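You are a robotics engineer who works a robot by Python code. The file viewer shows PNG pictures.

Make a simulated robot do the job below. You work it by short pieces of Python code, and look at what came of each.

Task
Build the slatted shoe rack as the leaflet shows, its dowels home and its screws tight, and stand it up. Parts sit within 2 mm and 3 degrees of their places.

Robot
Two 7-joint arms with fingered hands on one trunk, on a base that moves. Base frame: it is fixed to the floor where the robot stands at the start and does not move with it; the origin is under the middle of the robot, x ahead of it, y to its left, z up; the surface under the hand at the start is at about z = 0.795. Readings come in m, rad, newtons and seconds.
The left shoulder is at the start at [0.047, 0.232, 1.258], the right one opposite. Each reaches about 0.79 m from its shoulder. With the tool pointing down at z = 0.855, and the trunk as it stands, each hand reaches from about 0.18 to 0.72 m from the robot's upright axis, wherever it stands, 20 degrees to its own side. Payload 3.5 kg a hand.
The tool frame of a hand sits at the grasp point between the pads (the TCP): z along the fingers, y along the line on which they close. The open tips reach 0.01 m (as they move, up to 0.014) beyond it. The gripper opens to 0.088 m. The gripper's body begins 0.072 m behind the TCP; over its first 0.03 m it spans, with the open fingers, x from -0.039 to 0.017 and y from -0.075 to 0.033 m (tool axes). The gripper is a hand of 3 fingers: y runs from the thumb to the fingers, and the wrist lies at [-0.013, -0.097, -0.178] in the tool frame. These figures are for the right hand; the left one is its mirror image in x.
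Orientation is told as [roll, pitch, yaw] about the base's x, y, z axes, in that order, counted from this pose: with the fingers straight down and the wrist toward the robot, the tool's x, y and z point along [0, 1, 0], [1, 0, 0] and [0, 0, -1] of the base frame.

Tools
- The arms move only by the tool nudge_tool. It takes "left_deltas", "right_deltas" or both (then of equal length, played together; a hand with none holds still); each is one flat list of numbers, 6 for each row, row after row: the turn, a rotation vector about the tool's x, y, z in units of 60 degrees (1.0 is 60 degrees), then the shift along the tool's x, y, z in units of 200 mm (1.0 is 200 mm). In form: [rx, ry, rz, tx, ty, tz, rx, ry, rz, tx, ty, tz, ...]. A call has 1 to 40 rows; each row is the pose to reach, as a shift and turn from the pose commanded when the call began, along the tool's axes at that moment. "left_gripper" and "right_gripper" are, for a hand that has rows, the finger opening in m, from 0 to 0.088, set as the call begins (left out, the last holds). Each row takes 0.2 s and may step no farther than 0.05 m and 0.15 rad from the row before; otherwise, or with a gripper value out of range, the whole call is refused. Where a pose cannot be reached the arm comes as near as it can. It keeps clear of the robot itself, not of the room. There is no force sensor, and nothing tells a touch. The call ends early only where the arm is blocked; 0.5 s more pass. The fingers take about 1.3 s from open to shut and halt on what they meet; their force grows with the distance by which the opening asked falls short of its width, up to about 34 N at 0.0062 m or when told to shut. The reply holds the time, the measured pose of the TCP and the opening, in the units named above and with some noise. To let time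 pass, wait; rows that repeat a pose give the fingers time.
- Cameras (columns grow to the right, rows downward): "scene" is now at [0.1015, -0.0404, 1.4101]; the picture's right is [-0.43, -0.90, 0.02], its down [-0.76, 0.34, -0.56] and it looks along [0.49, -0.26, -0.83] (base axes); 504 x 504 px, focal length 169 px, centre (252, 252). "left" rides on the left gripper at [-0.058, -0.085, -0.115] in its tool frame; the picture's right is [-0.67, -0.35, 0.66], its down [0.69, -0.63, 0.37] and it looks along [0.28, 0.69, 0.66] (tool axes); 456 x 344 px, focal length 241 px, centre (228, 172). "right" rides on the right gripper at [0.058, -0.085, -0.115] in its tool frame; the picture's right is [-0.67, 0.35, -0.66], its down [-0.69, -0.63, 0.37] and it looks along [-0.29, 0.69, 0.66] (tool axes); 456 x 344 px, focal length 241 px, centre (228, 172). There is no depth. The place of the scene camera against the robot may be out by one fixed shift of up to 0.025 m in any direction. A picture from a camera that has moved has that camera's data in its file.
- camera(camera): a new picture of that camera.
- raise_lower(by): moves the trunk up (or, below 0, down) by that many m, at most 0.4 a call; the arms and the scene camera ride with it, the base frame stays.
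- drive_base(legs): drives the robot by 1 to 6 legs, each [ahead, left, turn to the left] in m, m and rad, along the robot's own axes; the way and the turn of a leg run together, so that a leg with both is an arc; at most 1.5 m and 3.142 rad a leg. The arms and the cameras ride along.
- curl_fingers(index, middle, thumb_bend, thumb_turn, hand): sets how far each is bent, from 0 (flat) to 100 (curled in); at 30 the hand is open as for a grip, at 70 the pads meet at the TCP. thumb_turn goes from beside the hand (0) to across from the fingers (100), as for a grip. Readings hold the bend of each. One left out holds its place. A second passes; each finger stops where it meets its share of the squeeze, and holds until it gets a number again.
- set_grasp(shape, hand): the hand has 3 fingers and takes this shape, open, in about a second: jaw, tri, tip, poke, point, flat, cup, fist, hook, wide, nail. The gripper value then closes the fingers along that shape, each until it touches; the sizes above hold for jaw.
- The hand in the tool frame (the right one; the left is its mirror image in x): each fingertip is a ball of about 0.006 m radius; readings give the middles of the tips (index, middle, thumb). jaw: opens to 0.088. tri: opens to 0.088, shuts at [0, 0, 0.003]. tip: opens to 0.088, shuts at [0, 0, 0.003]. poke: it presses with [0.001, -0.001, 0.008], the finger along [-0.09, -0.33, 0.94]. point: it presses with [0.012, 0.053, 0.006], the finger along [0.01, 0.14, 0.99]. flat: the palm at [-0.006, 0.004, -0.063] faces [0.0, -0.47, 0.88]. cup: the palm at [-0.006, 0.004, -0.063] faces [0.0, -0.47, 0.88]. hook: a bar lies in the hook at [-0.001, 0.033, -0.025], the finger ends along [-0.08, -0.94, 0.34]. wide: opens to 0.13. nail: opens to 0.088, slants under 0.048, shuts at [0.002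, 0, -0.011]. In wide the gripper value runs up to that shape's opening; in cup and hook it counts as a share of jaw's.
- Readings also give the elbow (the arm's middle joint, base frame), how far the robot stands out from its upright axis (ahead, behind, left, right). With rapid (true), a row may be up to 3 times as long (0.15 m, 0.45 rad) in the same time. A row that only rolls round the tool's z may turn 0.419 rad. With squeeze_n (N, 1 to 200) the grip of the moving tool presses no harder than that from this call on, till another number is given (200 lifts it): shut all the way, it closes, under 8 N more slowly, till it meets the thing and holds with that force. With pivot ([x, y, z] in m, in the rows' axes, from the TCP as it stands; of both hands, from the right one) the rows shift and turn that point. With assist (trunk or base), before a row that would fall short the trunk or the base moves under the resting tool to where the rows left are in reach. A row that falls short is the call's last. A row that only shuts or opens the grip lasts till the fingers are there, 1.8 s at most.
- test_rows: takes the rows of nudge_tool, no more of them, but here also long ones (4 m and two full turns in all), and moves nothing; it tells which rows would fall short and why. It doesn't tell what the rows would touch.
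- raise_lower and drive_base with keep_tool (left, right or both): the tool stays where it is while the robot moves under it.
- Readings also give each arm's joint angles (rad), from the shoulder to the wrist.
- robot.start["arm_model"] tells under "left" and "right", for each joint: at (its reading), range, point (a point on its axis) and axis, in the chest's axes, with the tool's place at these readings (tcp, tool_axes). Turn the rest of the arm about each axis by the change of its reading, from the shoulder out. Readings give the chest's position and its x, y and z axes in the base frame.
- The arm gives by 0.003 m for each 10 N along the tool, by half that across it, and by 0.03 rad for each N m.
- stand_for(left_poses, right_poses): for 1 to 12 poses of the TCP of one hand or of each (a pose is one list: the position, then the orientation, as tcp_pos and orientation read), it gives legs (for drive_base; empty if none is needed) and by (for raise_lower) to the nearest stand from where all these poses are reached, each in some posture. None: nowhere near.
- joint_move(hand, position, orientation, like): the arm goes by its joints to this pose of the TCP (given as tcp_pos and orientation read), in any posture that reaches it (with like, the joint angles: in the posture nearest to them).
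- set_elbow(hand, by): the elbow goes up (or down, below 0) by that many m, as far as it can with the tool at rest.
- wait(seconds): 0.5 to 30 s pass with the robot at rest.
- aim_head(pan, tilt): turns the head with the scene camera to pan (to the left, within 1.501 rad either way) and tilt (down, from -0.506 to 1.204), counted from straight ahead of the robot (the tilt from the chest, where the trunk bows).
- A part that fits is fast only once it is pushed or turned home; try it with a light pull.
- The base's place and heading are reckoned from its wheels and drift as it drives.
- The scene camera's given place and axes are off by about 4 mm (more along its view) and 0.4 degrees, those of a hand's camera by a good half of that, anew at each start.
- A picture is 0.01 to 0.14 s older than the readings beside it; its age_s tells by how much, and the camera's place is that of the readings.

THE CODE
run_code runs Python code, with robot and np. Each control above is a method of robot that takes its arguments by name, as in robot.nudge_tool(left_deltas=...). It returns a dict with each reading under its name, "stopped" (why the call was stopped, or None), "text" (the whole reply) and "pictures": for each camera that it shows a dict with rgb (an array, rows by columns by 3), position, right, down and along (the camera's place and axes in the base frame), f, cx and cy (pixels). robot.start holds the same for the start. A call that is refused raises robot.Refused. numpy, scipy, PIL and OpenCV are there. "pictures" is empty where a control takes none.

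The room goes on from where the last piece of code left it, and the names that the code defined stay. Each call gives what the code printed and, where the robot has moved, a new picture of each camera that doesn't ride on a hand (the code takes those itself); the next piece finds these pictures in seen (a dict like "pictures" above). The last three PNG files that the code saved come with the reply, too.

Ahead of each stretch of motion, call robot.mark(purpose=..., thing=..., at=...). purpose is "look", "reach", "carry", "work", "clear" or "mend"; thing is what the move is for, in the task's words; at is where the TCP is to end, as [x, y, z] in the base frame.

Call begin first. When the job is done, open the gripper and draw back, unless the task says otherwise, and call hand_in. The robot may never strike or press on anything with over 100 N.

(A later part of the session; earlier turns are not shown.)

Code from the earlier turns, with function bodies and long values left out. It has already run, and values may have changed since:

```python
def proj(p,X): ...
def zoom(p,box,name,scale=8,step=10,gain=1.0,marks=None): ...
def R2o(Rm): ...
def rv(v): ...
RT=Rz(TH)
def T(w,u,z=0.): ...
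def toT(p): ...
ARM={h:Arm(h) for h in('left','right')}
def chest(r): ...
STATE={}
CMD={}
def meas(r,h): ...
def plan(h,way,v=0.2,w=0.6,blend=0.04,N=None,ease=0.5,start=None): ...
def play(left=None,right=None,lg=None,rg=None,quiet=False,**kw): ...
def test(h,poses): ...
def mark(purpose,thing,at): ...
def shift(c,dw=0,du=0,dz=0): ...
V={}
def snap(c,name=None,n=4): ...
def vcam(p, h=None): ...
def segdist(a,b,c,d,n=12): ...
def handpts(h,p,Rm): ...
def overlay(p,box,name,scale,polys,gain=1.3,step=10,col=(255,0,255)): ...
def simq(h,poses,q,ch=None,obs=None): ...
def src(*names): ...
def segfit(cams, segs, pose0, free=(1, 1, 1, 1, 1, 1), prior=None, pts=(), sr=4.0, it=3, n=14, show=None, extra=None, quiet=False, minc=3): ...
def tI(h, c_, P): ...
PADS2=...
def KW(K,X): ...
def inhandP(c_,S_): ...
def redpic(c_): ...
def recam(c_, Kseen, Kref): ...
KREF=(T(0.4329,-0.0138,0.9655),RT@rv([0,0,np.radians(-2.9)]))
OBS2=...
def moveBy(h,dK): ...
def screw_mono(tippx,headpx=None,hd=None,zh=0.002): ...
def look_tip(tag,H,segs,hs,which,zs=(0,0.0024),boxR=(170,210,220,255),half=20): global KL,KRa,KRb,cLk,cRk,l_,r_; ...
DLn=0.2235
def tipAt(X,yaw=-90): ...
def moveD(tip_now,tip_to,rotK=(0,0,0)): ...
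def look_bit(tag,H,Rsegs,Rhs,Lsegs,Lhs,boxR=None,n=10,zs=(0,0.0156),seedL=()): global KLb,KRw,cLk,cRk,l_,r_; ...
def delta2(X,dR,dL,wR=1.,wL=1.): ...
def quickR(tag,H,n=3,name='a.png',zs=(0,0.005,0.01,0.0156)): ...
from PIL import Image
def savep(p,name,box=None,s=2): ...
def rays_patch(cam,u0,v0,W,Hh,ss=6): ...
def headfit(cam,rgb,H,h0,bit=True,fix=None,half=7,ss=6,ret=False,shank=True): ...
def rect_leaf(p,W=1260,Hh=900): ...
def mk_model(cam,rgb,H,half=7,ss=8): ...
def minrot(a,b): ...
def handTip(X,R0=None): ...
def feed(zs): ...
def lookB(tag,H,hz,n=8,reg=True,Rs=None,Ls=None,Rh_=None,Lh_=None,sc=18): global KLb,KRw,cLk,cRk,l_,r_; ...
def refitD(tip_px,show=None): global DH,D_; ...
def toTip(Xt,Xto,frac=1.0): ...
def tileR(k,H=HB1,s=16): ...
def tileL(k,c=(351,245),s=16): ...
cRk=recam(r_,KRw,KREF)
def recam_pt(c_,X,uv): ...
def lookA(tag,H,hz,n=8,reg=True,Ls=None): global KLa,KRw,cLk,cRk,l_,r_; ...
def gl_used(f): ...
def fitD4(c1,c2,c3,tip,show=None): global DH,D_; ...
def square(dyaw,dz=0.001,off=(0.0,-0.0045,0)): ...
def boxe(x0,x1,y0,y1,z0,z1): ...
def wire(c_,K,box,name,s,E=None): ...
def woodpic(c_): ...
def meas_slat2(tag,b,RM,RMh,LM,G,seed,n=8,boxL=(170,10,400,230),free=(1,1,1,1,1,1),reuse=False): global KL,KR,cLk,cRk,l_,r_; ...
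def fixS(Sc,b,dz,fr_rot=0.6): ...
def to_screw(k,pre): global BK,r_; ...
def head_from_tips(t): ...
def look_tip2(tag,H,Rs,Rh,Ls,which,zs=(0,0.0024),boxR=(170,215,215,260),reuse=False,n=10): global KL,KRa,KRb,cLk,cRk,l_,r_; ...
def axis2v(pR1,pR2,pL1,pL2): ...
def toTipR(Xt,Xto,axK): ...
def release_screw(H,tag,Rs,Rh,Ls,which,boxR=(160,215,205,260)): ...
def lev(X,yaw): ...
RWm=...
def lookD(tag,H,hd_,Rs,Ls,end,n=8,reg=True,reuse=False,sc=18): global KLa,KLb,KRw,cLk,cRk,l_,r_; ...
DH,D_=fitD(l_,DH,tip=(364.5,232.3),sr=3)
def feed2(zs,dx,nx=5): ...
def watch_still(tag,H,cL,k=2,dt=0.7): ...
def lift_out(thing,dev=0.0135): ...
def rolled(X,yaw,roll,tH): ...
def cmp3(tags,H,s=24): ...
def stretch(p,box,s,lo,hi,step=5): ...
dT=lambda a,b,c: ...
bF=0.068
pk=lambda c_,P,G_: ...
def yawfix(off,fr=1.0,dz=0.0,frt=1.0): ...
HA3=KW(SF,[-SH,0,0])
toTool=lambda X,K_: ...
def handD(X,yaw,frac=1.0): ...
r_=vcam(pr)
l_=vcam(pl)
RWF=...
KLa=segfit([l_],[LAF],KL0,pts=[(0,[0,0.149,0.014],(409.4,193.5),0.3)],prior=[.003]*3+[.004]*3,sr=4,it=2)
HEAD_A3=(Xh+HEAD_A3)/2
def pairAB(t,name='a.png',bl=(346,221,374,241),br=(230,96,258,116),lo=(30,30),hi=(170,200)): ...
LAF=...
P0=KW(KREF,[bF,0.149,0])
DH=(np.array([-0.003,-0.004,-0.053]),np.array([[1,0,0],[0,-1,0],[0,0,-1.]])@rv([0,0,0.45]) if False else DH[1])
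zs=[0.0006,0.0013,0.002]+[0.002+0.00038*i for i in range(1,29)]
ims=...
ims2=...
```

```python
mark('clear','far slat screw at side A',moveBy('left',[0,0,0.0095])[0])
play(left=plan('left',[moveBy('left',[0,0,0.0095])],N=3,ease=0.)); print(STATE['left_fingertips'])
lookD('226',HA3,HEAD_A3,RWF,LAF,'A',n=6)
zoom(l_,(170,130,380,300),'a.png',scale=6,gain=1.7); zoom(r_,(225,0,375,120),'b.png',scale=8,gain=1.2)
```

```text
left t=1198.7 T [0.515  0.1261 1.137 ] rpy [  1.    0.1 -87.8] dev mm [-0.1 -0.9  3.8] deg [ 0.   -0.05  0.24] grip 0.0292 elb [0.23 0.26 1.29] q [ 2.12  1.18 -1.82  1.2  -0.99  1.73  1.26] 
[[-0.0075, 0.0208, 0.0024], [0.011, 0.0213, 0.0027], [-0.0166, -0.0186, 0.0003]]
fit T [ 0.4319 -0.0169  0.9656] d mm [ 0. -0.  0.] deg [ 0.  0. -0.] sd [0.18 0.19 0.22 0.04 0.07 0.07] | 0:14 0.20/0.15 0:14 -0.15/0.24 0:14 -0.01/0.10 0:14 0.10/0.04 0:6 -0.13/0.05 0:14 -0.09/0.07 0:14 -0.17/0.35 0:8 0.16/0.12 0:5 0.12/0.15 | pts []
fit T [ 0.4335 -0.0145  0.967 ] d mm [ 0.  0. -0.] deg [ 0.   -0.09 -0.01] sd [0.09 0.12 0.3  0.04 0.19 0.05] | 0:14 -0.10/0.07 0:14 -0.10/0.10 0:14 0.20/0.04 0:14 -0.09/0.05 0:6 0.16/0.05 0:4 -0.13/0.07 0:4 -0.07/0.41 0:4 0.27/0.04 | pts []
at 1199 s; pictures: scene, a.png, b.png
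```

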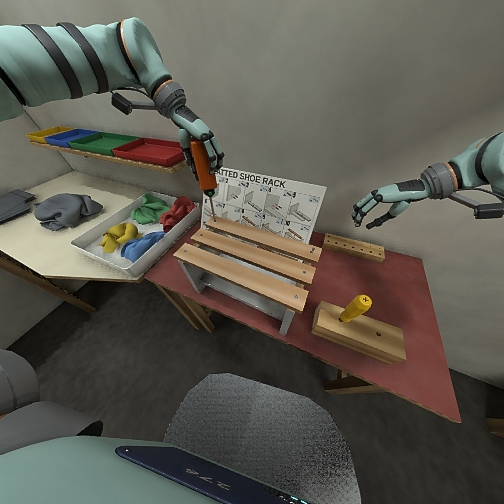

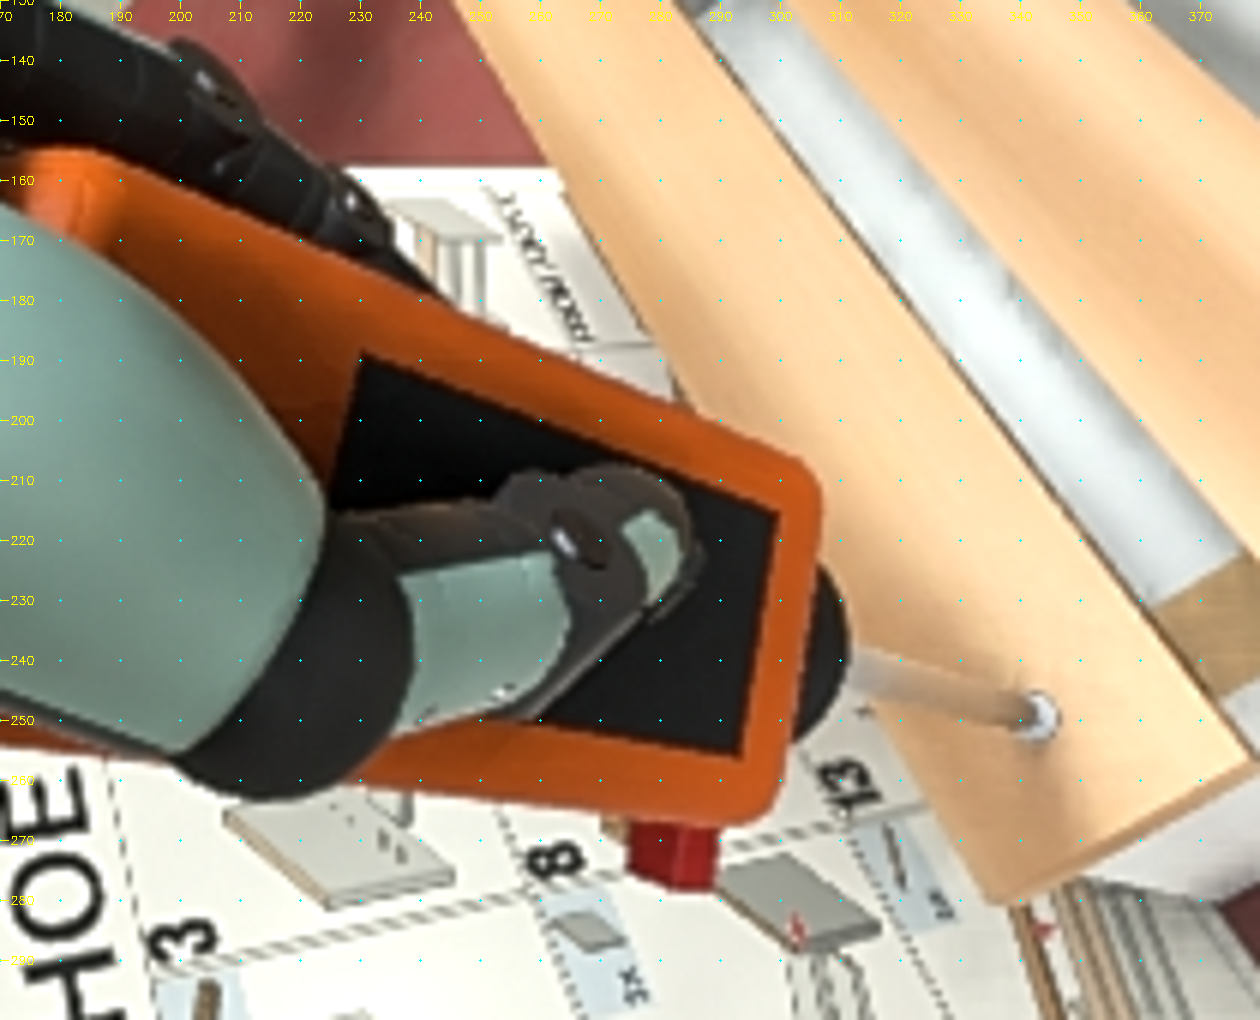

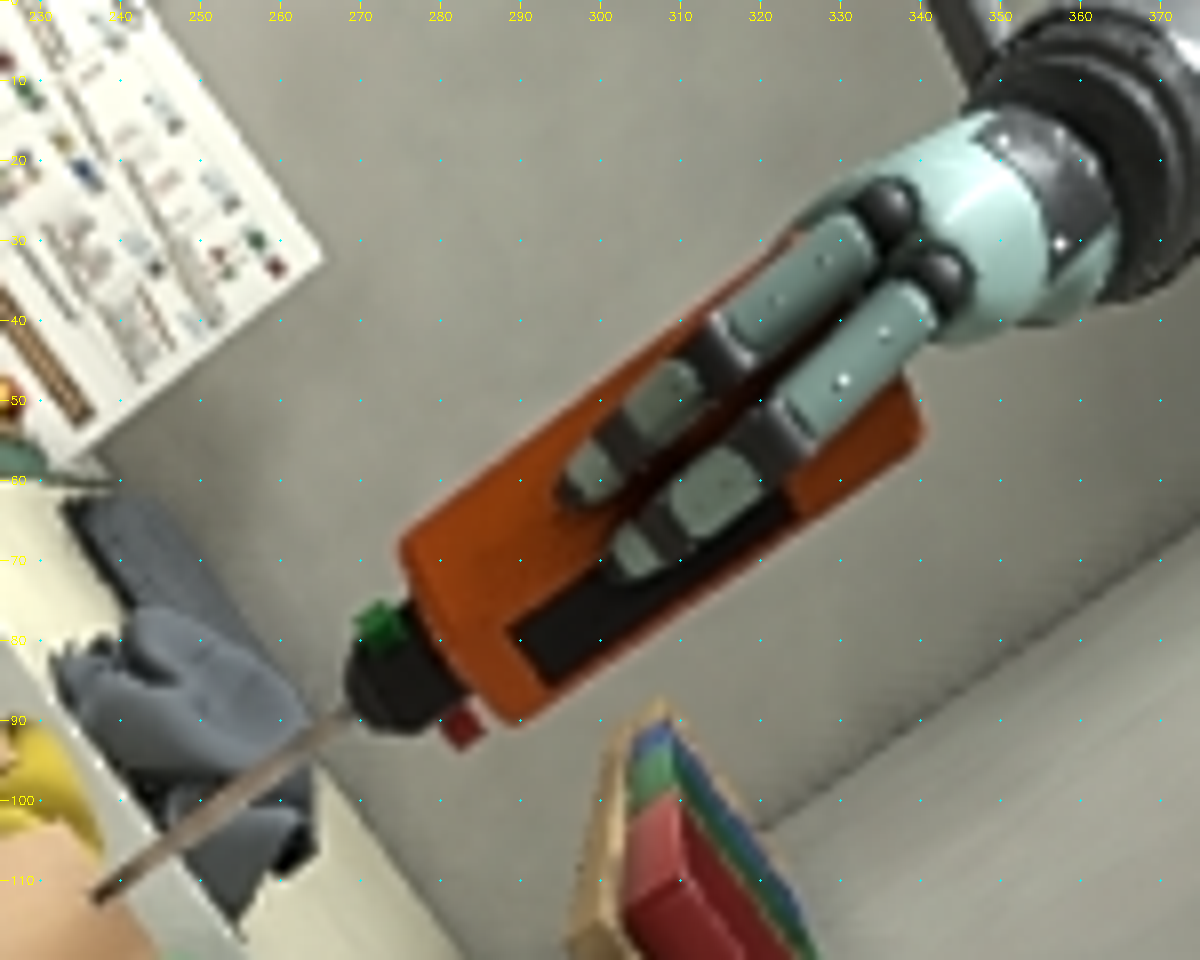

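```python
def regR(p,segs):
    c=vcam(p); K=segfit([c],[segs],KREF,prior=[.003]*3+[.004]*3,sr=4,quiet=True,it=2); K=segfit([c],[segs],K,prior=[.003]*3+[.004]*3,sr=2.5,quiet=True); return recam(c,K,KREF)
RWm2=[([-0.092,-0.16,0.014],[-0.092,0.1,0.014]),([-0.044,-0.16,0.014],[-0.044,0.1,0.014]),([0.024,-0.16,0.014],[0.024,0.1,0.014])]+RWm[1:]
ims=[]
for k,b,segs in (('R187_2',0.0,RWm2),('R186_2',0.0,RWm2),('R223_2',bF,RWF),('R225_2',bF,RWF),('R226',bF,RWF)):
    c=regR(V[k],segs); zz=np.arange(0.06,0.13,0.01); mk=proj(c,[KW(KREF,[b,0.149,0.014+z]) for z in [0]+list(zz)])
    u=mk[3].astype(int); ims.append(zoom(c,(u[0]-12,u[1]-22,u[0]+24,u[1]+14),None,scale=12,gain=1.5,marks=mk,step=1000))
    # profile of darkness along the axis
    zs_=np.arange(0.055,0.125,0.0005); import scipy.ndimage as ndi
    g=np.asarray(c['rgb'],float); prof=[]
    for off_ in (-0.007,-0.005,0.005,0.007,0.009):
        uv=proj(c,[KW(KREF,[b+off_,0.149,0.014+z]) for z in zs_]); prof.append(ndi.map_coordinates(g.mean(2),[uv[:,1]-0.5,uv[:,0]-0.5],order=1))
    print(k,[round(zs_[np.argmin(np.gradient(ndi.gaussian_filter1d(p_,2)))]*1e3,1) for p_ in prof])
Image.fromarray(np.vstack([np.hstack(ims[:3]),np.hstack(ims[3:]+[ims[0]*0])])).save('a.png')
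```

```text
R187_2 [np.float64(85.5), np.float64(83.5), np.float64(82.5), np.float64(83.0), np.float64(84.0)]
R186_2 [np.float64(85.5), np.float64(83.5), np.float64(83.0), np.float64(83.0), np.float64(85.0)]
R223_2 [np.float64(88.0), np.float64(83.5), np.float64(81.5), np.float64(82.0), np.float64(83.0)]
R225_2 [np.float64(88.0), np.float64(86.0), np.float64(81.5), np.float64(81.5), np.float64(82.0)]
R226 [np.float64(90.5), np.float64(87.0), np.float64(82.0), np.float64(82.0), np.float64(82.5)]
at 1199 s; pictures: a.png
```

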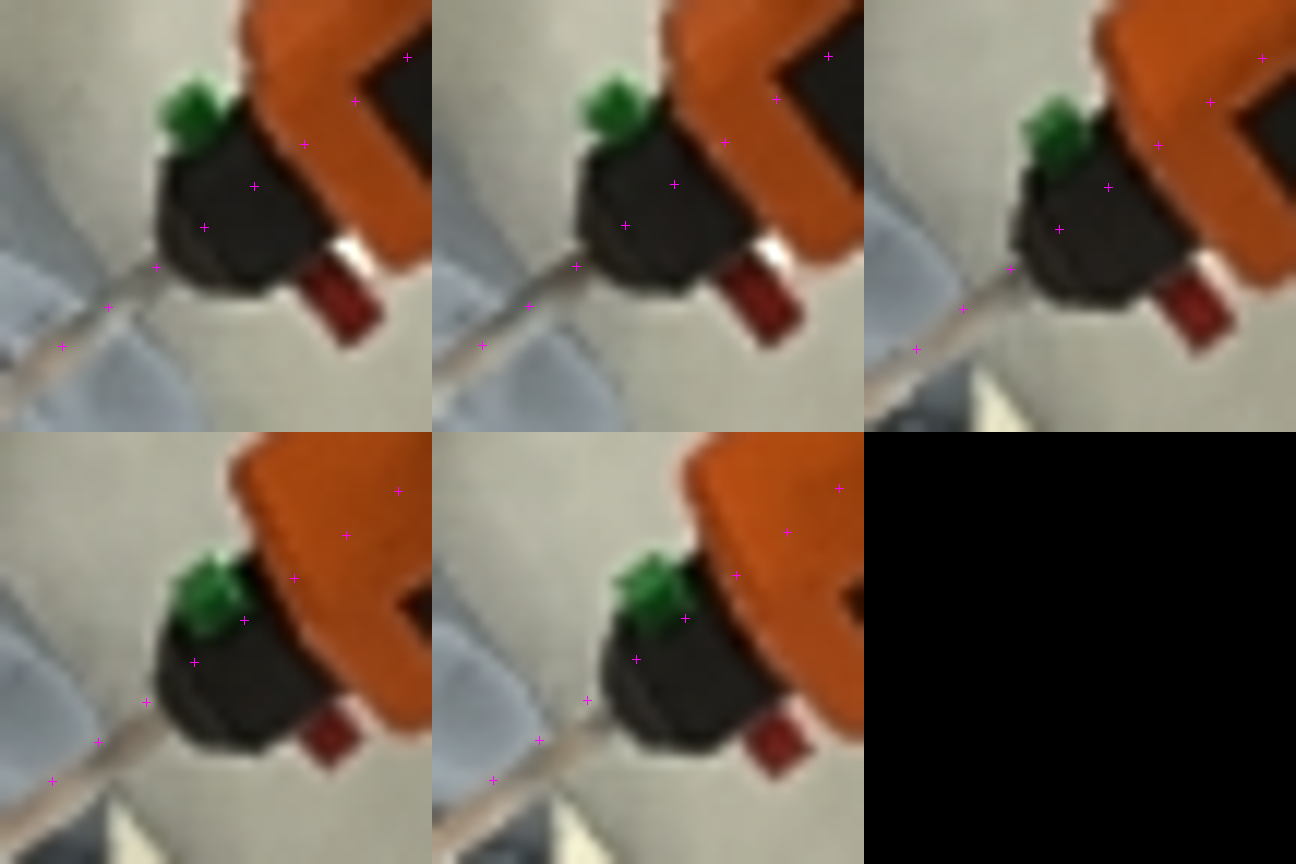

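```python
def fitD5(c1,c2,c3,tip,tw=45,show=None):
    global DH,D_
    D=inhandP(l_,DH); ih=DH; t0=np.degrees(np.arctan2(-ih[1][1,0],ih[1][0,0]))
    best=None
    for s in (1,-1):
        D1=(D[0],D[1]@rv([0,0,s*np.radians(tw-t0)])); i1=tI('left',l_,D1); t1=np.degrees(np.arctan2(-i1[1][1,0],i1[1][0,0]))
        if best is None or abs(t1-tw)<best[0]: best=(abs(t1-tw),D1)
    P3=[(0,[-0.0126,0.0213,-0.0301],c1,0.5),(0,[-0.0126,0.0213,-0.095],c2,0.5),(0,[0,0,-DLn],tip,0.3),(0,[0.0126,0.0213,-0.095],c3,0.5)]
    D=segfit([l_],[[]],best[1],pts=P3,prior=[.008,.006,.01,.1,.1,.5],it=1)
    D=segfit([redpic(l_)],[PADS2],D,pts=P3,prior=[.003,.003,.004,.05,.05,.2],sr=2.5)
    D_=D; DH=tI('left',l_,D); print('top in tool',DH[0].round(4),'axis in tool',(-DH[1][:,2]).round(3),'twist %.1f'%np.degrees(np.arctan2(-DH[1][1,0],DH[1][0,0])),'axis T',(RT.T@D[1][:,2]).round(3),'tip T',toT(D[0]-D[1][:,2]*DLn).round(4))
    if show: overlay(l_,(170,130,380,300),show,6,pk(l_,D,PADS2+[([0,0,-0.14],[0,0,-DLn])]),step=20)
fitD5((230.3,188.3),(299.7,215.8),(293.2,256.2),(343.0,250.0),show='a.png')
Dk=(KREF[0]+KREF[1]@KLa[1].T@(D_[0]-KLa[0]),KREF[1]@KLa[1].T@D_[1]); print('axis K',KREF[1].T@Dk[1][:,2],'tip K',(KREF[1].T@(Dk[0]-Dk[1][:,2]*DLn-P0))*1e3)
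print(proj(cRk,[Dk[0]-Dk[1][:,2]*z for z in (0,0.12,0.14,DLn)]))
```

```text
fit T [0.5218 0.1297 1.1984] d mm [ 8.  -0.9  4.4] deg [ 0.02  3.05 -3.37] sd [0.81 1.05 1.36 0.22 0.18 1.01] |  | pts [[-0.2, 0.1], [0.4, 0.1], [-0.1, 0.0], [0.1, -0.4]]
fit T [0.5223 0.1292 1.1974] d mm [ 0.5 -0.5 -0.9] deg [0.06 0.13 0.69] sd [0.36 0.54 0.59 0.15 0.12 0.65] | 0:4 -0.02/0.00 0:6 0.01/0.04 0:10 -0.04/0.17 | pts [[-0.1, 0.1], [0.1, -0.2], [-0.0, -0.1], [0.3, -0.9]]
top in tool [ 0.0084 -0.0029 -0.0603] axis in tool [-0.072 -0.003  0.997] twist 42.4 axis T [ 0.056 -0.002  0.998] tip T [0.5098 0.1297 0.9743]
axis K [ 0.0626 -0.0016  0.998 ] tip K [ 1.007  -1.1651  7.2223]
[[334.6668  41.7563]
 [275.8409  84.8366]
 [267.3184  91.078 ]
 [234.9267 114.7996]]
at 1199 s; pictures: a.png
```

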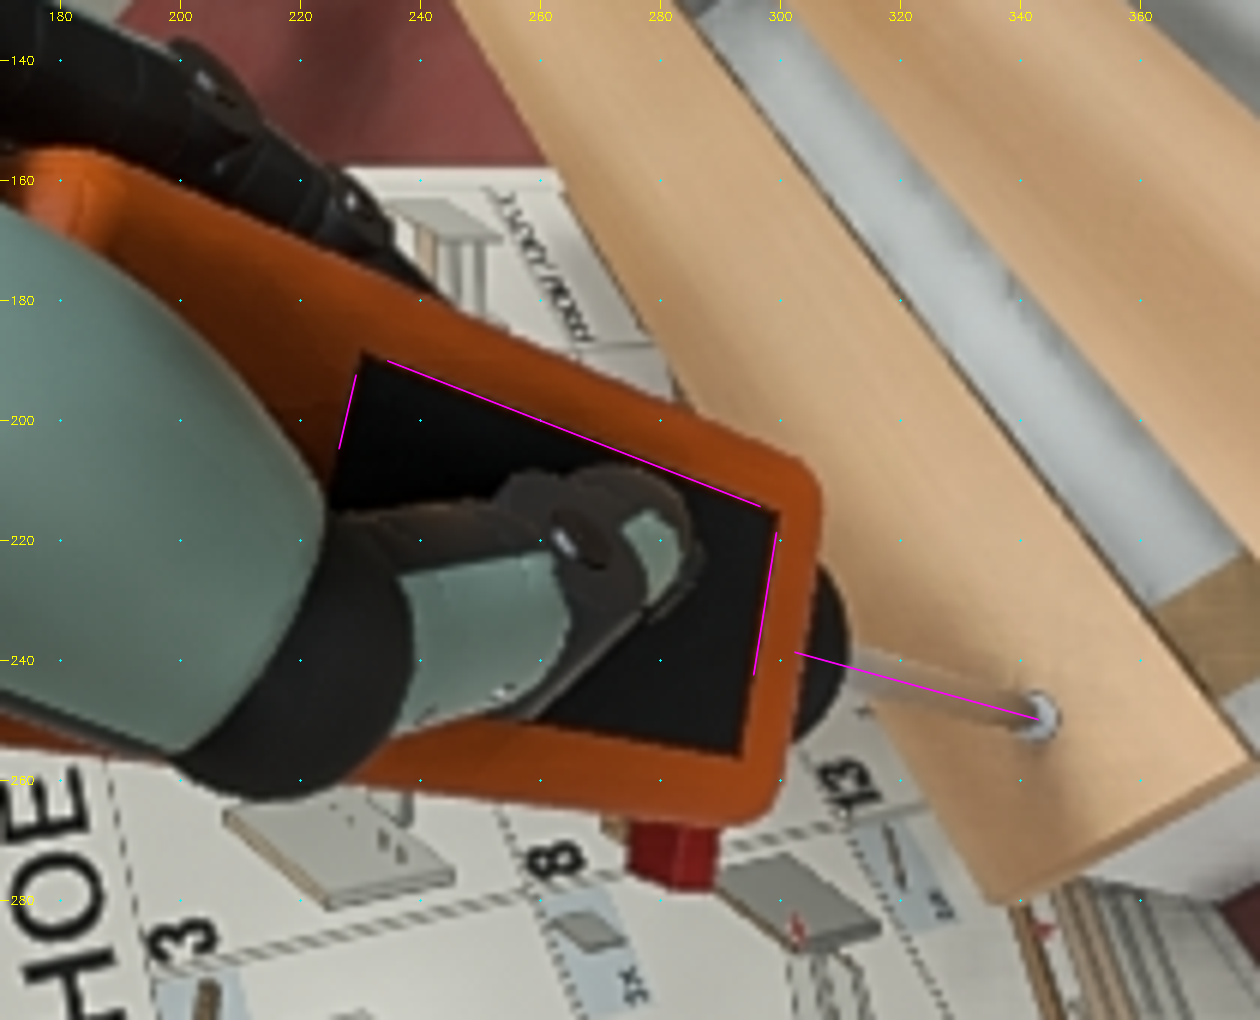

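```python
p_,R_=CMD['left']; ex=KREF[1][:,0]
zs=[0,0.001,0.003,0.006,0.009,0.011,0.012,0.012]; xs=[0.003,0.006,0.007,0.007,0.007,0.007,0.007,0.007]
mark('work','far slat screw at side A',p_-ex*0.007-[0,0,0.012])
play(left=[(p_-ex*x-[0,0,z],R_) for x,z in zip(xs,zs)],squeeze_n=24); print(STATE['left_fingertips'])
watch_still('227',HA3,(345,251),k=1,dt=0.7); print(STATE['left_fingertips'])
```

```text
left t=1200.3 T [0.5096 0.1238 1.1328] rpy [  1.9  -0.1 -87. ] dev mm [ 1.4 -3.6 11.6] deg [-0.13 -0.97  0.98] grip 0.0284 elb [0.23 0.27 1.29] q [ 2.12  1.2  -1.82  1.26 -0.97  1.67  1.29] 
[[-0.0068, 0.018, 0.0035], [0.0113, 0.0229, 0.0025], [-0.0158, -0.0175, -0.0006]]
left t=1201.2 T [0.5096 0.1236 1.1323] rpy [  1.7  -0.1 -87. ] dev mm [ 1.4 -3.8 11.1] deg [-0.19 -0.8   1.04] grip 0.0284 elb [0.22 0.26 1.29] q [ 2.11  1.2  -1.82  1.25 -0.97  1.67  1.29] 
[[-0.0068, 0.018, 0.0035], [0.0106, 0.0234, 0.0043], [-0.0158, -0.0175, -0.0006]]
at 1202 s; pictures: scene, a.png
```

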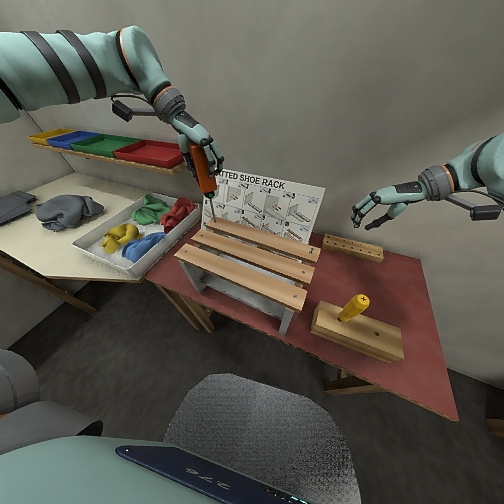

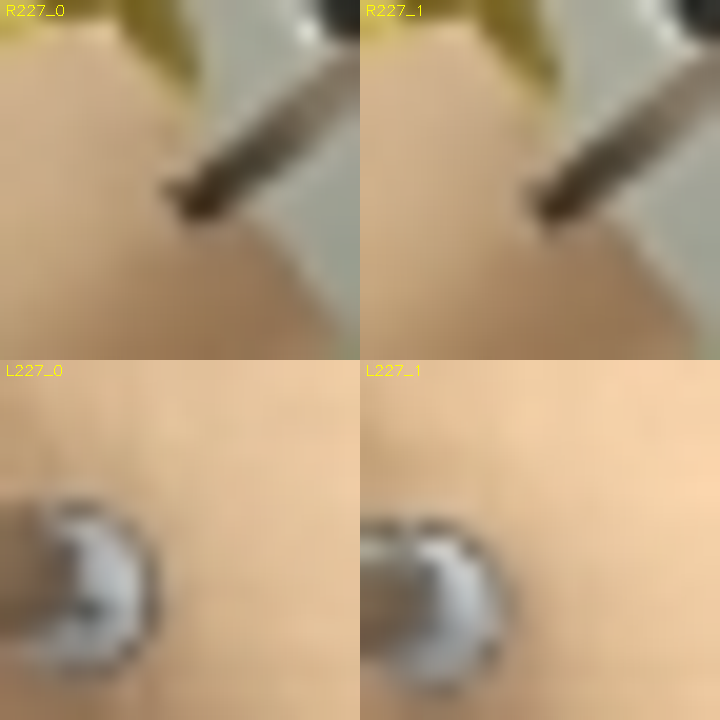

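```python
mark('clear','far slat screw at side A',moveBy('left',[0,0,0.011])[0])
play(left=plan('left',[moveBy('left',[0,0,0.011])],N=3,ease=0.)); print(STATE['left_fingertips'])
lookD('228',HA3,HEAD_A3,RWF,LAF,'A',n=8)
ims=[]
for k in ('L223_2','L225_2','L226','L227_0','L227_1','L228'):
    p=V[k]; g=np.asarray(p['rgb'],float)[240:262,332:356]; m=(g[...,2]-0.75*g[...,0]); m=np.clip(m-np.percentile(m,80),0,None); yy,xx=np.mgrid[240:262,332:356]; cx,cy=(m*xx).sum()/m.sum(),(m*yy).sum()/m.sum()
    ims.append(stretch(p,(int(cx)-8,int(cy)-7,int(cx)+6,int(cy)+8),16,40,200,step=1000))
Image.fromarray(np.hstack(ims)).save('a.png')
zoom(l_,(170,130,380,300),'b.png',scale=5,gain=1.7)
```

```text
left t=1202.7 T [0.5079 0.1269 1.135 ] rpy [  1.2  -0.1 -87.7] dev mm [-0.3 -0.4  2.8] deg [-0.22 -0.28  0.3 ] grip 0.028 elb [0.22 0.26 1.29] q [ 2.12  1.2  -1.82  1.25 -0.98  1.7   1.27] 
[[-0.007, 0.0169, 0.0031], [0.0108, 0.0243, 0.004], [-0.0144, -0.0183, 0.0007]]
fit T [ 0.4327 -0.0165  0.9648] d mm [-0.   0.  -0.1] deg [-0.01  0.01  0.01] sd [0.19 0.2  0.24 0.04 0.07 0.07] | 0:14 0.24/0.13 0:14 -0.20/0.20 0:14 -0.00/0.11 0:14 0.11/0.05 0:6 -0.15/0.05 0:14 -0.10/0.08 0:14 -0.21/0.44 0:8 0.20/0.14 0:5 0.18/0.17 | pts []
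fit T [ 0.4335 -0.0145  0.9663] d mm [ 0. -0. -0.] deg [0.   0.04 0.  ] sd [0.08 0.11 0.29 0.04 0.17 0.05] | 0:14 -0.10/0.10 0:14 -0.10/0.13 0:14 0.10/0.05 0:14 -0.00/0.05 0:6 0.09/0.04 0:4 -0.25/0.12 0:4 0.10/0.13 0:4 0.10/0.07 | pts []
at 1203 s; pictures: scene, a.png, b.png
```

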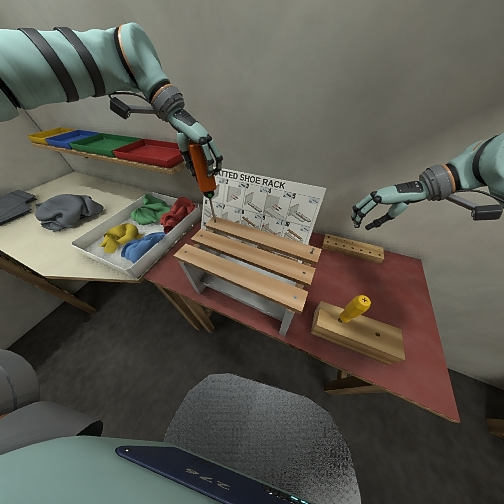

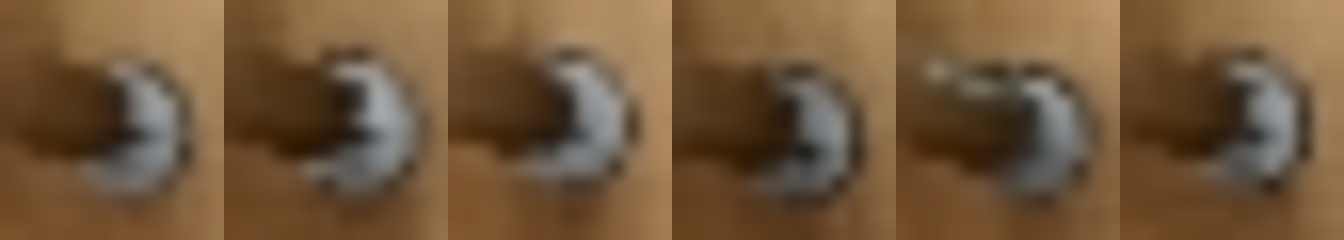

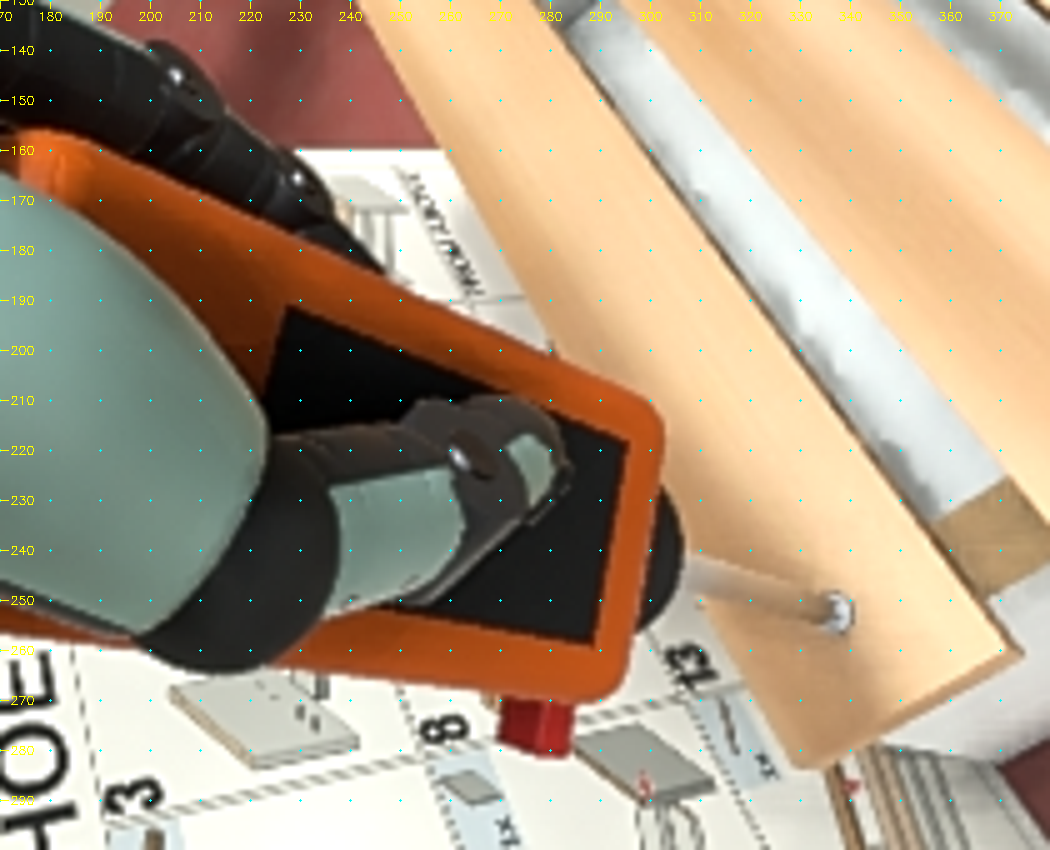

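```python
fitD5((227.3,191.3),(295.8,218.4),(288.5,259.0),(336.8,252.3),tw=45)
Dk=(KREF[0]+KREF[1]@KLa[1].T@(D_[0]-KLa[0]),KREF[1]@KLa[1].T@D_[1]); print('axis K',KREF[1].T@Dk[1][:,2],'tip K',(KREF[1].T@(Dk[0]-Dk[1][:,2]*DLn-P0))*1e3)
scW=KW(KLa,[bF,0.149,0.014]); print('screw in arm frame',toT(scW),'tip',toT(D_[0]-D_[1][:,2]*DLn))
tg=square(46,dz=0.006); print(toT(tg[0]),np.degrees(R2o(RT.T@tg[1])),toT(CMD['left'][0]),toT(meas(STATE,'left')[0]))
rowsL=plan('left',[tg],N=10); test('left',rowsL); print(simq('left',rowsL,np.array(STATE['left_joint angles']),obs=OBS2))
```

```text
fit T [0.5153 0.1318 1.1979] d mm [0.3 1.6 2.5] deg [-0.73 -1.56 -3.39] sd [0.72 0.98 1.2  0.2  0.16 0.97] |  | pts [[-0.1, -0.0], [0.1, 0.5], [-0.0, -0.0], [0.1, -0.3]]
fit T [0.5154 0.1315 1.1976] d mm [ 0.  -0.3 -0.3] deg [ 0.06 -0.    0.37] sd [0.38 0.55 0.59 0.15 0.12 0.63] | 0:4 -0.01/0.07 0:6 -0.00/0.05 0:10 -0.00/0.05 | pts [[-0.0, -0.6], [-0.0, 0.1], [-0.1, -0.0], [0.2, -0.7]]
top in tool [ 0.0089 -0.0042 -0.0625] axis in tool [-0.046  0.008  0.999] twist 41.9 axis T [0.026 0.011 1.   ] tip T [0.5094 0.1292 0.9742]
axis K [0.0308 0.0101 0.9995] tip K [ 0.8414 -1.7945  7.885 ]
screw in arm frame [0.5087 0.131  0.9803] tip [0.5094 0.1292 0.9742]
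[0.5128 0.1262 1.1383] [  0.       0.     -42.0333] [0.5082 0.1274 1.1322] [0.5079 0.1269 1.135 ]
every row is in reach
left fingertips at the last pose, as now bent (base frame): [[0.53, -0.047, 1.135], [0.548, -0.044, 1.134], [0.506, -0.021, 1.137]]
(array([ 2.2908,  1.3701, -1.9564,  1.6119, -1.0854,  1.0862,  2.4144]), {'e': 0.0, 'm': 0.588, 'yellow': 0.405, 'A': 0.151, 'B': 0.31, 'leaf': 0.166, 'body': 0.321}, array([0.18, 0.29, 1.31]))
at 1203 s; pictures: scene
```

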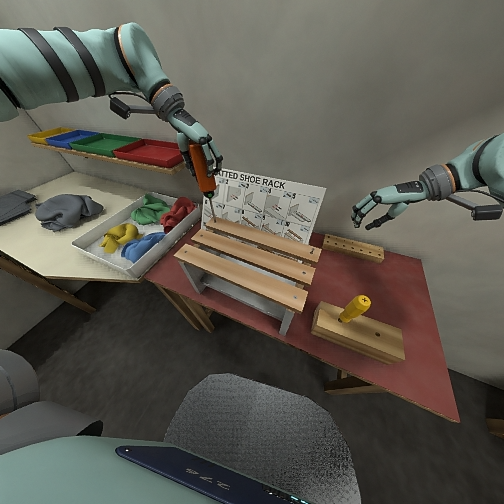

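```python
mark('mend','power driver',tg[0])
c0_=shift(CMD['left'],dz=0.0025)
rowsL=plan('left',[tg],N=11,start=c0_)
play(left=[c0_,c0_,c0_]+rowsL[:7],squeeze_n=2.5); print(STATE['left_fingertips'])
pl=snap('left','L229',n=3); l_=vcam(pl); zoom(l_,(170,130,380,300),'b.png',scale=5,gain=1.7)
```

```text
left t=1205.3 T [0.5111 0.1254 1.1363] rpy [  0.1  -0.1 -56.7] dev mm [-0.3 -1.1 -0.8] deg [-0.14  0.19 -0.27] grip 0.033 elb [0.19 0.28 1.31] q [ 2.22  1.34 -1.9   1.51 -0.98  1.25  2.03] 
[[-0.0063, 0.0188, 0.0031], [0.0077, 0.0249, 0.0039], [-0.0009, -0.0266, 0.0032]]
at 1205 s; pictures: scene, b.png
```

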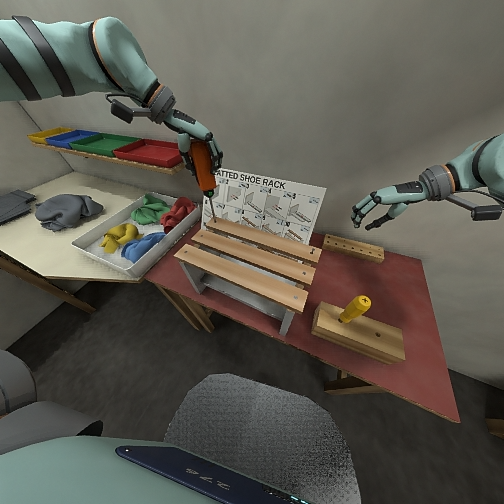

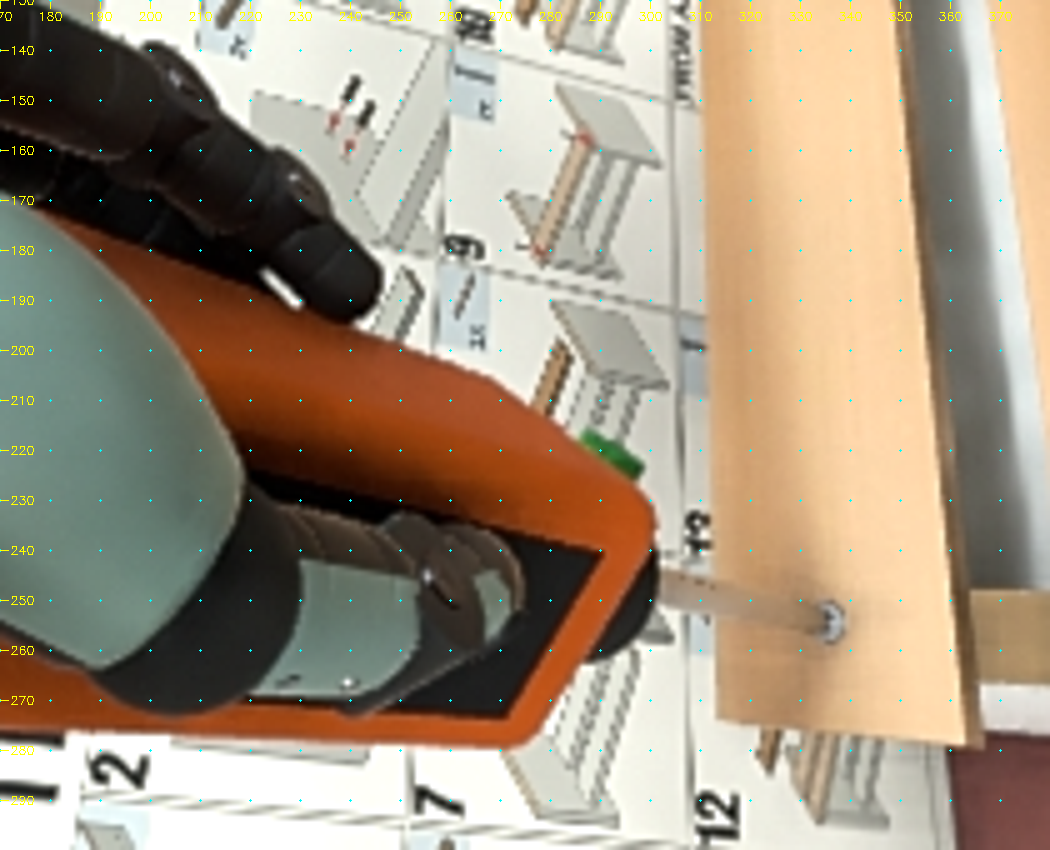

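```python
pl=snap('left','L229',n=6); pr=snap('right','R229',n=6); l_=vcam(pl); r_=vcam(pr)
zoom(l_,(200,200,350,290),'a.png',scale=8,gain=2.2); zoom(r_,(225,0,375,120),'b.png',scale=8,gain=1.4)
```

```text
at 1205 s; pictures: a.png, b.png
```

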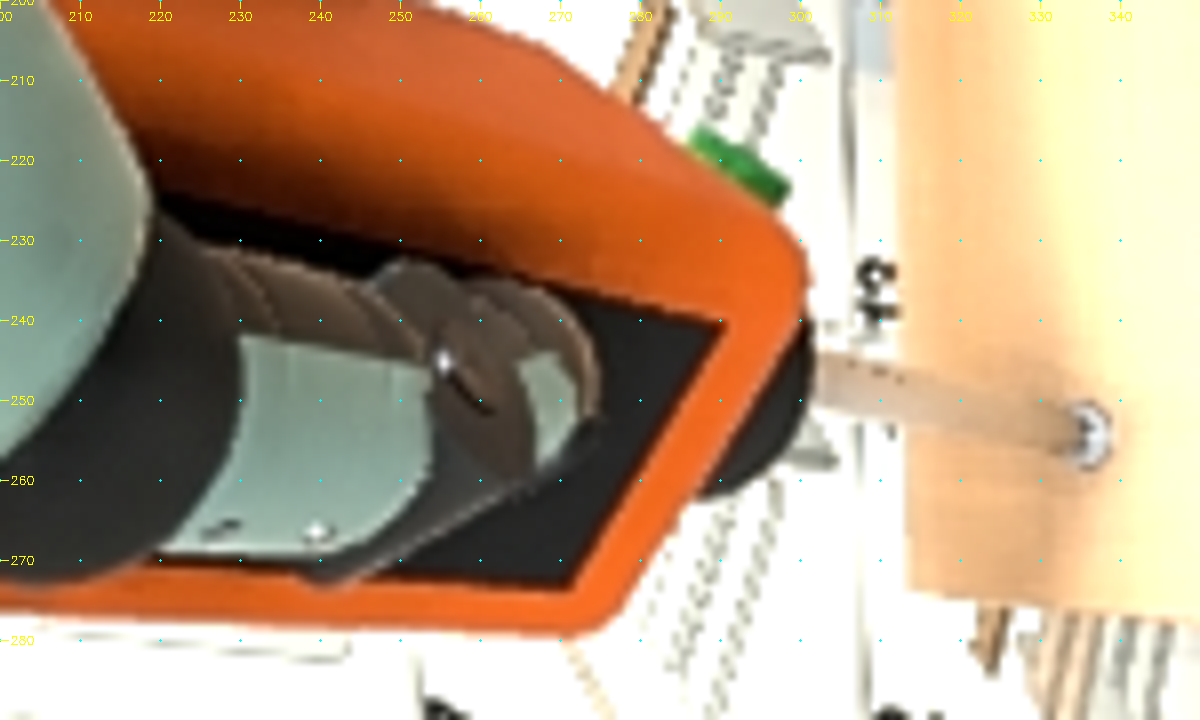

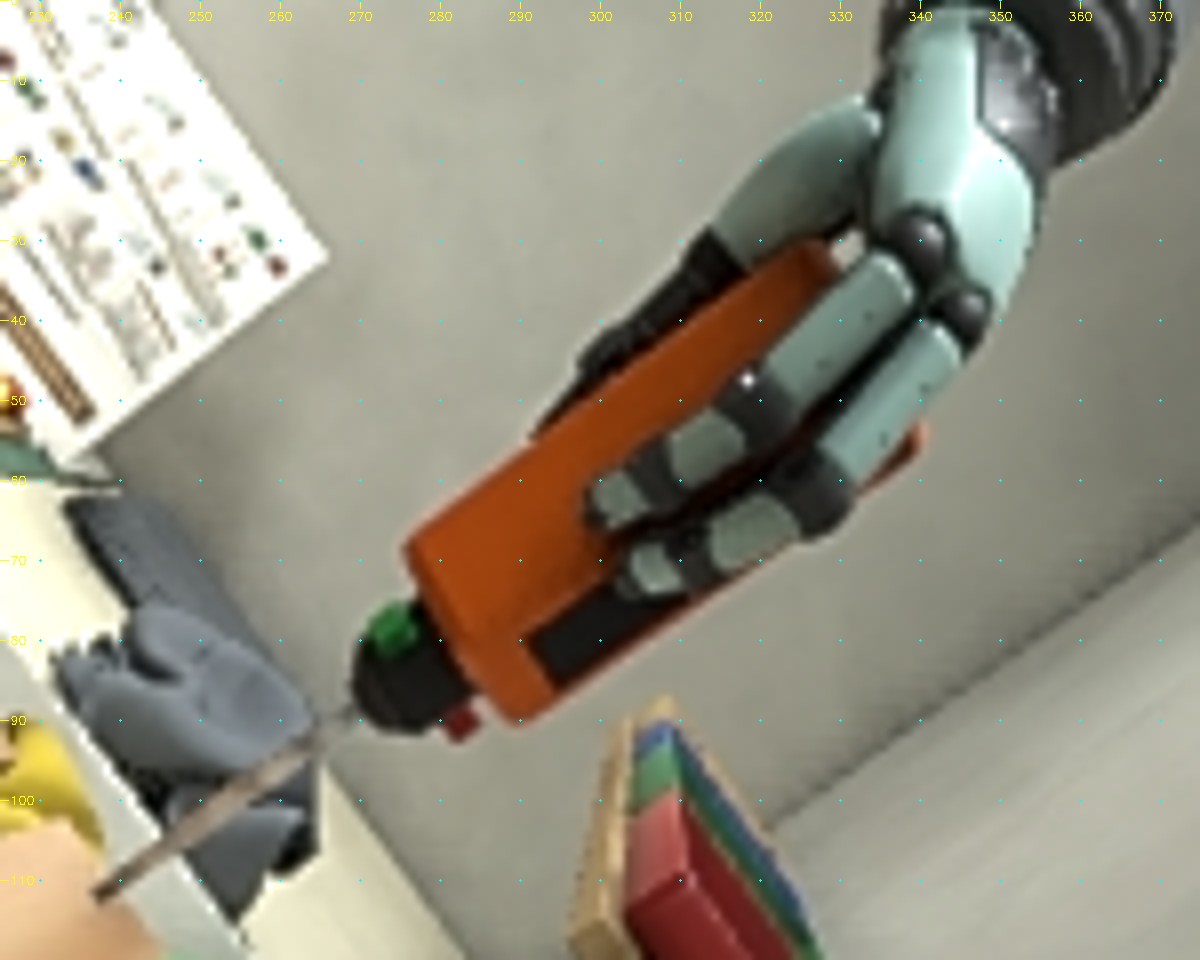

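```python
def fitD6(c2,c3,tip,tw,c1=None,show=None,top=None):
    global DH,D_
    D=inhandP(l_,DH); ih=DH; t0=np.degrees(np.arctan2(-ih[1][1,0],ih[1][0,0])); best=None
    for s in (1,-1):
        D1=(D[0],D[1]@rv([0,0,s*np.radians(tw-t0)])); i1=tI('left',l_,D1); t1=np.degrees(np.arctan2(-i1[1][1,0],i1[1][0,0]))
        if best is None or abs(t1-tw)<best[0]: best=(abs(t1-tw),D1)
    P3=[(0,[-0.0126,0.0213,-0.095],c2,0.4),(0,[0,0,-DLn],tip,0.3),(0,[0.0126,0.0213,-0.095],c3,0.4)]+([(0,[-0.0126,0.0213,-0.0301],c1,0.5)] if c1 else [])
    D=segfit([l_],[[]],best[1],pts=P3,prior=[.008,.004,.003,.1,.1,.5],it=1,quiet=True)
    D=segfit([redpic(l_)],[PADS2[1:]],D,pts=P3,prior=[.005,.003,.002,.05,.05,.2],sr=3)
    D_=D; DH=tI('left',l_,D); print('top in tool',DH[0].round(4),'axis in tool',(-DH[1][:,2]).round(3),'twist %.1f'%np.degrees(np.arctan2(-DH[1][1,0],DH[1][0,0])),'axis T',(RT.T@D[1][:,2]).round(3),'tip T',toT(D[0]-D[1][:,2]*DLn).round(4))
    tips=np.array(STATE['left_fingertips']); print('tips in driver frame',[(DH[1].T@(t-DH[0])).round(4).tolist() for t in tips])
    if show: overlay(l_,(170,130,380,300),show,6,pk(l_,D,PADS2+[([0,0,-0.14],[0,0,-DLn]),([-0.0126,0.0213,-0.01],[-0.0126,0.0213,-0.095])]),step=20)
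print(PADS2)
fitD6((290.7,240.3),(271.0,273.8),(335.5,254.3),11,show='a.png')
```

```text
[([-0.0106, 0.0213, -0.0301], [-0.0046, 0.0213, -0.0301], 4), ([-0.0106, 0.0213, -0.095], [0.0046, 0.0213, -0.095], 6), ([-0.0126, 0.0213, -0.0331], [-0.0126, 0.0213, -0.091], 10)]
fit T [0.5221 0.1389 1.2   ] d mm [-0.4 -0.   0.1] deg [ 0.01 -0.1  -0.27] sd [0.85 0.4  1.25 0.1  0.17 0.57] | 0:6 -0.00/0.05 0:10 -0.00/0.10 | pts [[0.3, 0.2], [-0.0, 0.1], [0.1, 0.0]]
top in tool [ 0.0167 -0.0053 -0.0636] axis in tool [-0.072  0.007  0.997] twist 18.3 axis T [0.056 0.044 0.997] tip T [0.5096 0.1291 0.977 ]
tips in driver frame [[-0.0246, -0.0167, -0.0684], [-0.0132, -0.0269, -0.0682], [-0.0053, 0.0247, -0.0678]]
at 1205 s; pictures: a.png
```

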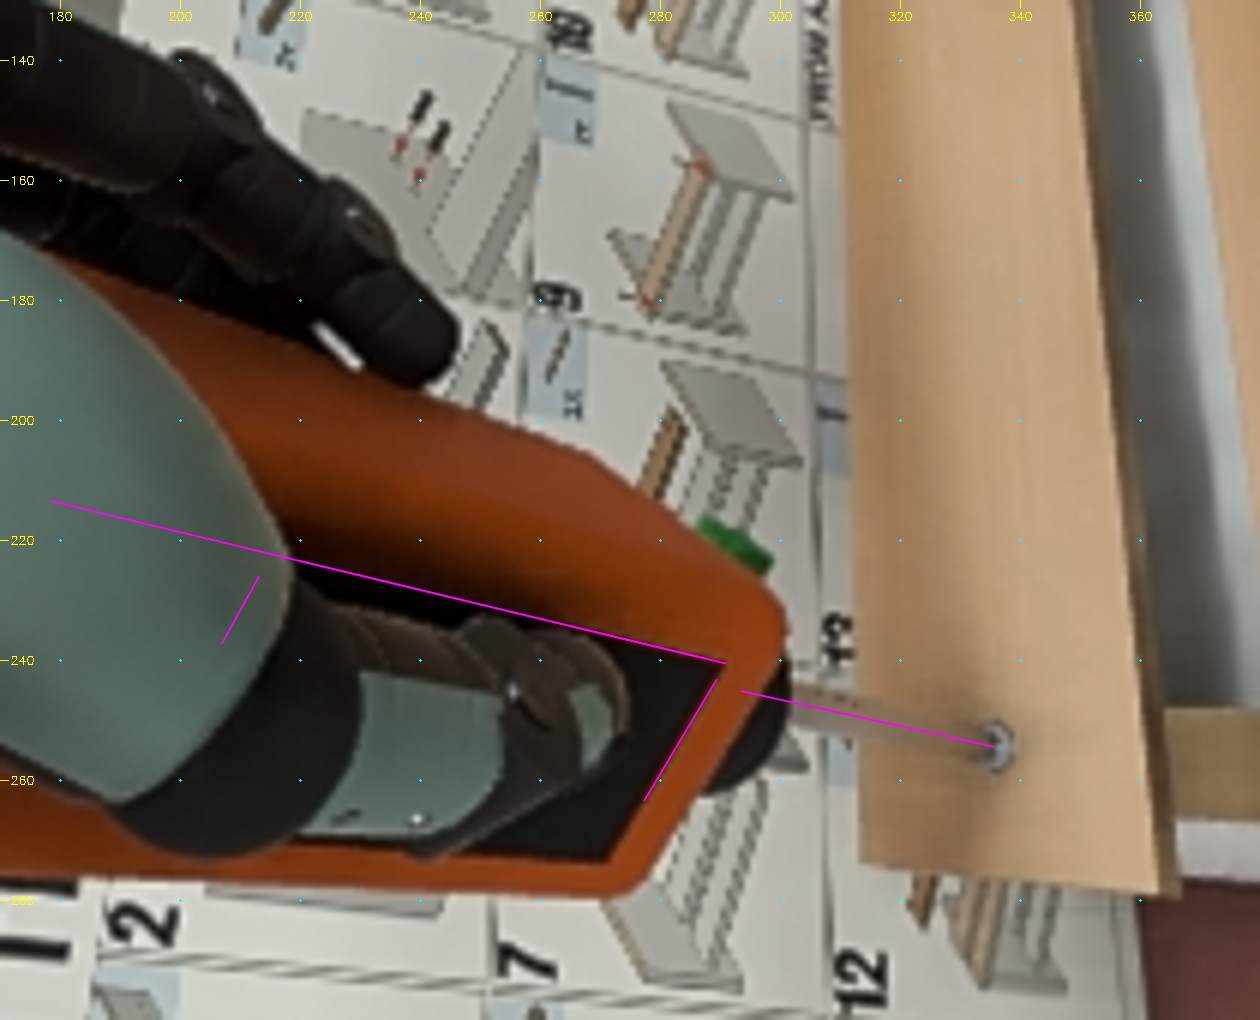

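```python
HD=T(0.4005,-0.3688,0.859)
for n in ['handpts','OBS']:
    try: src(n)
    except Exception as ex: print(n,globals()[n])
qL=np.array(STATE['left_joint angles'])
for yw in (-90,-100,-110):
    way=[shift(CMD['left'],dz=0.033),handD(T(0.45,0.0,1.02),-72),handD(T(0.445,-0.2,1.015),-88),handD(T(0.44,-0.345,0.985),yw+3),handD(HD+[0,0,0.06],yw),handD(HD+[0,0,0.012],yw),handD(HD+[0,0,-0.057],yw)]
    rows=plan('left',way,v=0.15); print(yw,len(rows),simq('left',rows,qL,obs=OBS2))
    # clearance of the left hand and driver from the right hand
    rp=handpts('right',*meas(STATE,'right')); _,_,PR,_=ARM['right'].fk(np.array(STATE['right_joint angles']),chest(STATE))
    rc=[(a,a,r) for a,r in rp]+[(PR[1],PR[3],0.06),(PR[3],PR[5],0.05)]
    m=9; my=9
    for p_,Rm in rows:
        top=p_+Rm@DH[0]; tip=p_+Rm@(DH[0]-DH[1][:,2]*DLn); mid=p_+Rm@(DH[0]-DH[1][:,2]*0.14)
        lc=[(a,a,r) for a,r in handpts('left',p_,Rm)]+[(top,mid,0.03),(mid,tip,0.003)]
        m=min(m,min(segdist(a,b,c,d)-r1-r2 for a,b,r1 in lc for c,d,r2 in rc)); my=min(my,min(segdist(a,b,OBS2['yellow'][0],OBS2['yellow'][1])-r1-0.015 for a,b,r1 in lc[-2:]))
    print('   to right arm %.3f, driver to yellow %.3f'%(m,my))
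print([k for k in V if k.startswith('L') and abs(toT(V[k]['tcp'][0])[1]+0.36)<0.08 ] )
```

```text
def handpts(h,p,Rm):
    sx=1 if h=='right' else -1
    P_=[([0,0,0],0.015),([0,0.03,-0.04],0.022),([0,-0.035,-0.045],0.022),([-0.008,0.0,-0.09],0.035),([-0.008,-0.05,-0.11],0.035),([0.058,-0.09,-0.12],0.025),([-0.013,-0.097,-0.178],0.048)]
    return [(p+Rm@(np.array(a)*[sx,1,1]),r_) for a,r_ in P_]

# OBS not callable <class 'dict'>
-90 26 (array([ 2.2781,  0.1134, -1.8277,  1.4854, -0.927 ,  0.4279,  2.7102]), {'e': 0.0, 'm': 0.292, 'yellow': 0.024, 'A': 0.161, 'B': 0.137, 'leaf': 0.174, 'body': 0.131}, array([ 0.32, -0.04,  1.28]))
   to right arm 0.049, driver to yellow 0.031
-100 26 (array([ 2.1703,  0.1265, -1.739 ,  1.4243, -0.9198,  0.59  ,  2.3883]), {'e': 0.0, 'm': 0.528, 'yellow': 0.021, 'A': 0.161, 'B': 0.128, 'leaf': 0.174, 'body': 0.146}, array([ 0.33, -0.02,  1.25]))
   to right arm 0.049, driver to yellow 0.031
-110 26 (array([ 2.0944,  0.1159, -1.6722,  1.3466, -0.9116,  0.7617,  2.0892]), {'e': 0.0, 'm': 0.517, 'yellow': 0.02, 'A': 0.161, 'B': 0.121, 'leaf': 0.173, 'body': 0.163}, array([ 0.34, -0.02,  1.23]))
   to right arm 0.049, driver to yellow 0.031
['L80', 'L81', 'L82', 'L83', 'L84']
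at 1205 s; pictures: none, as the robot has not moved
```

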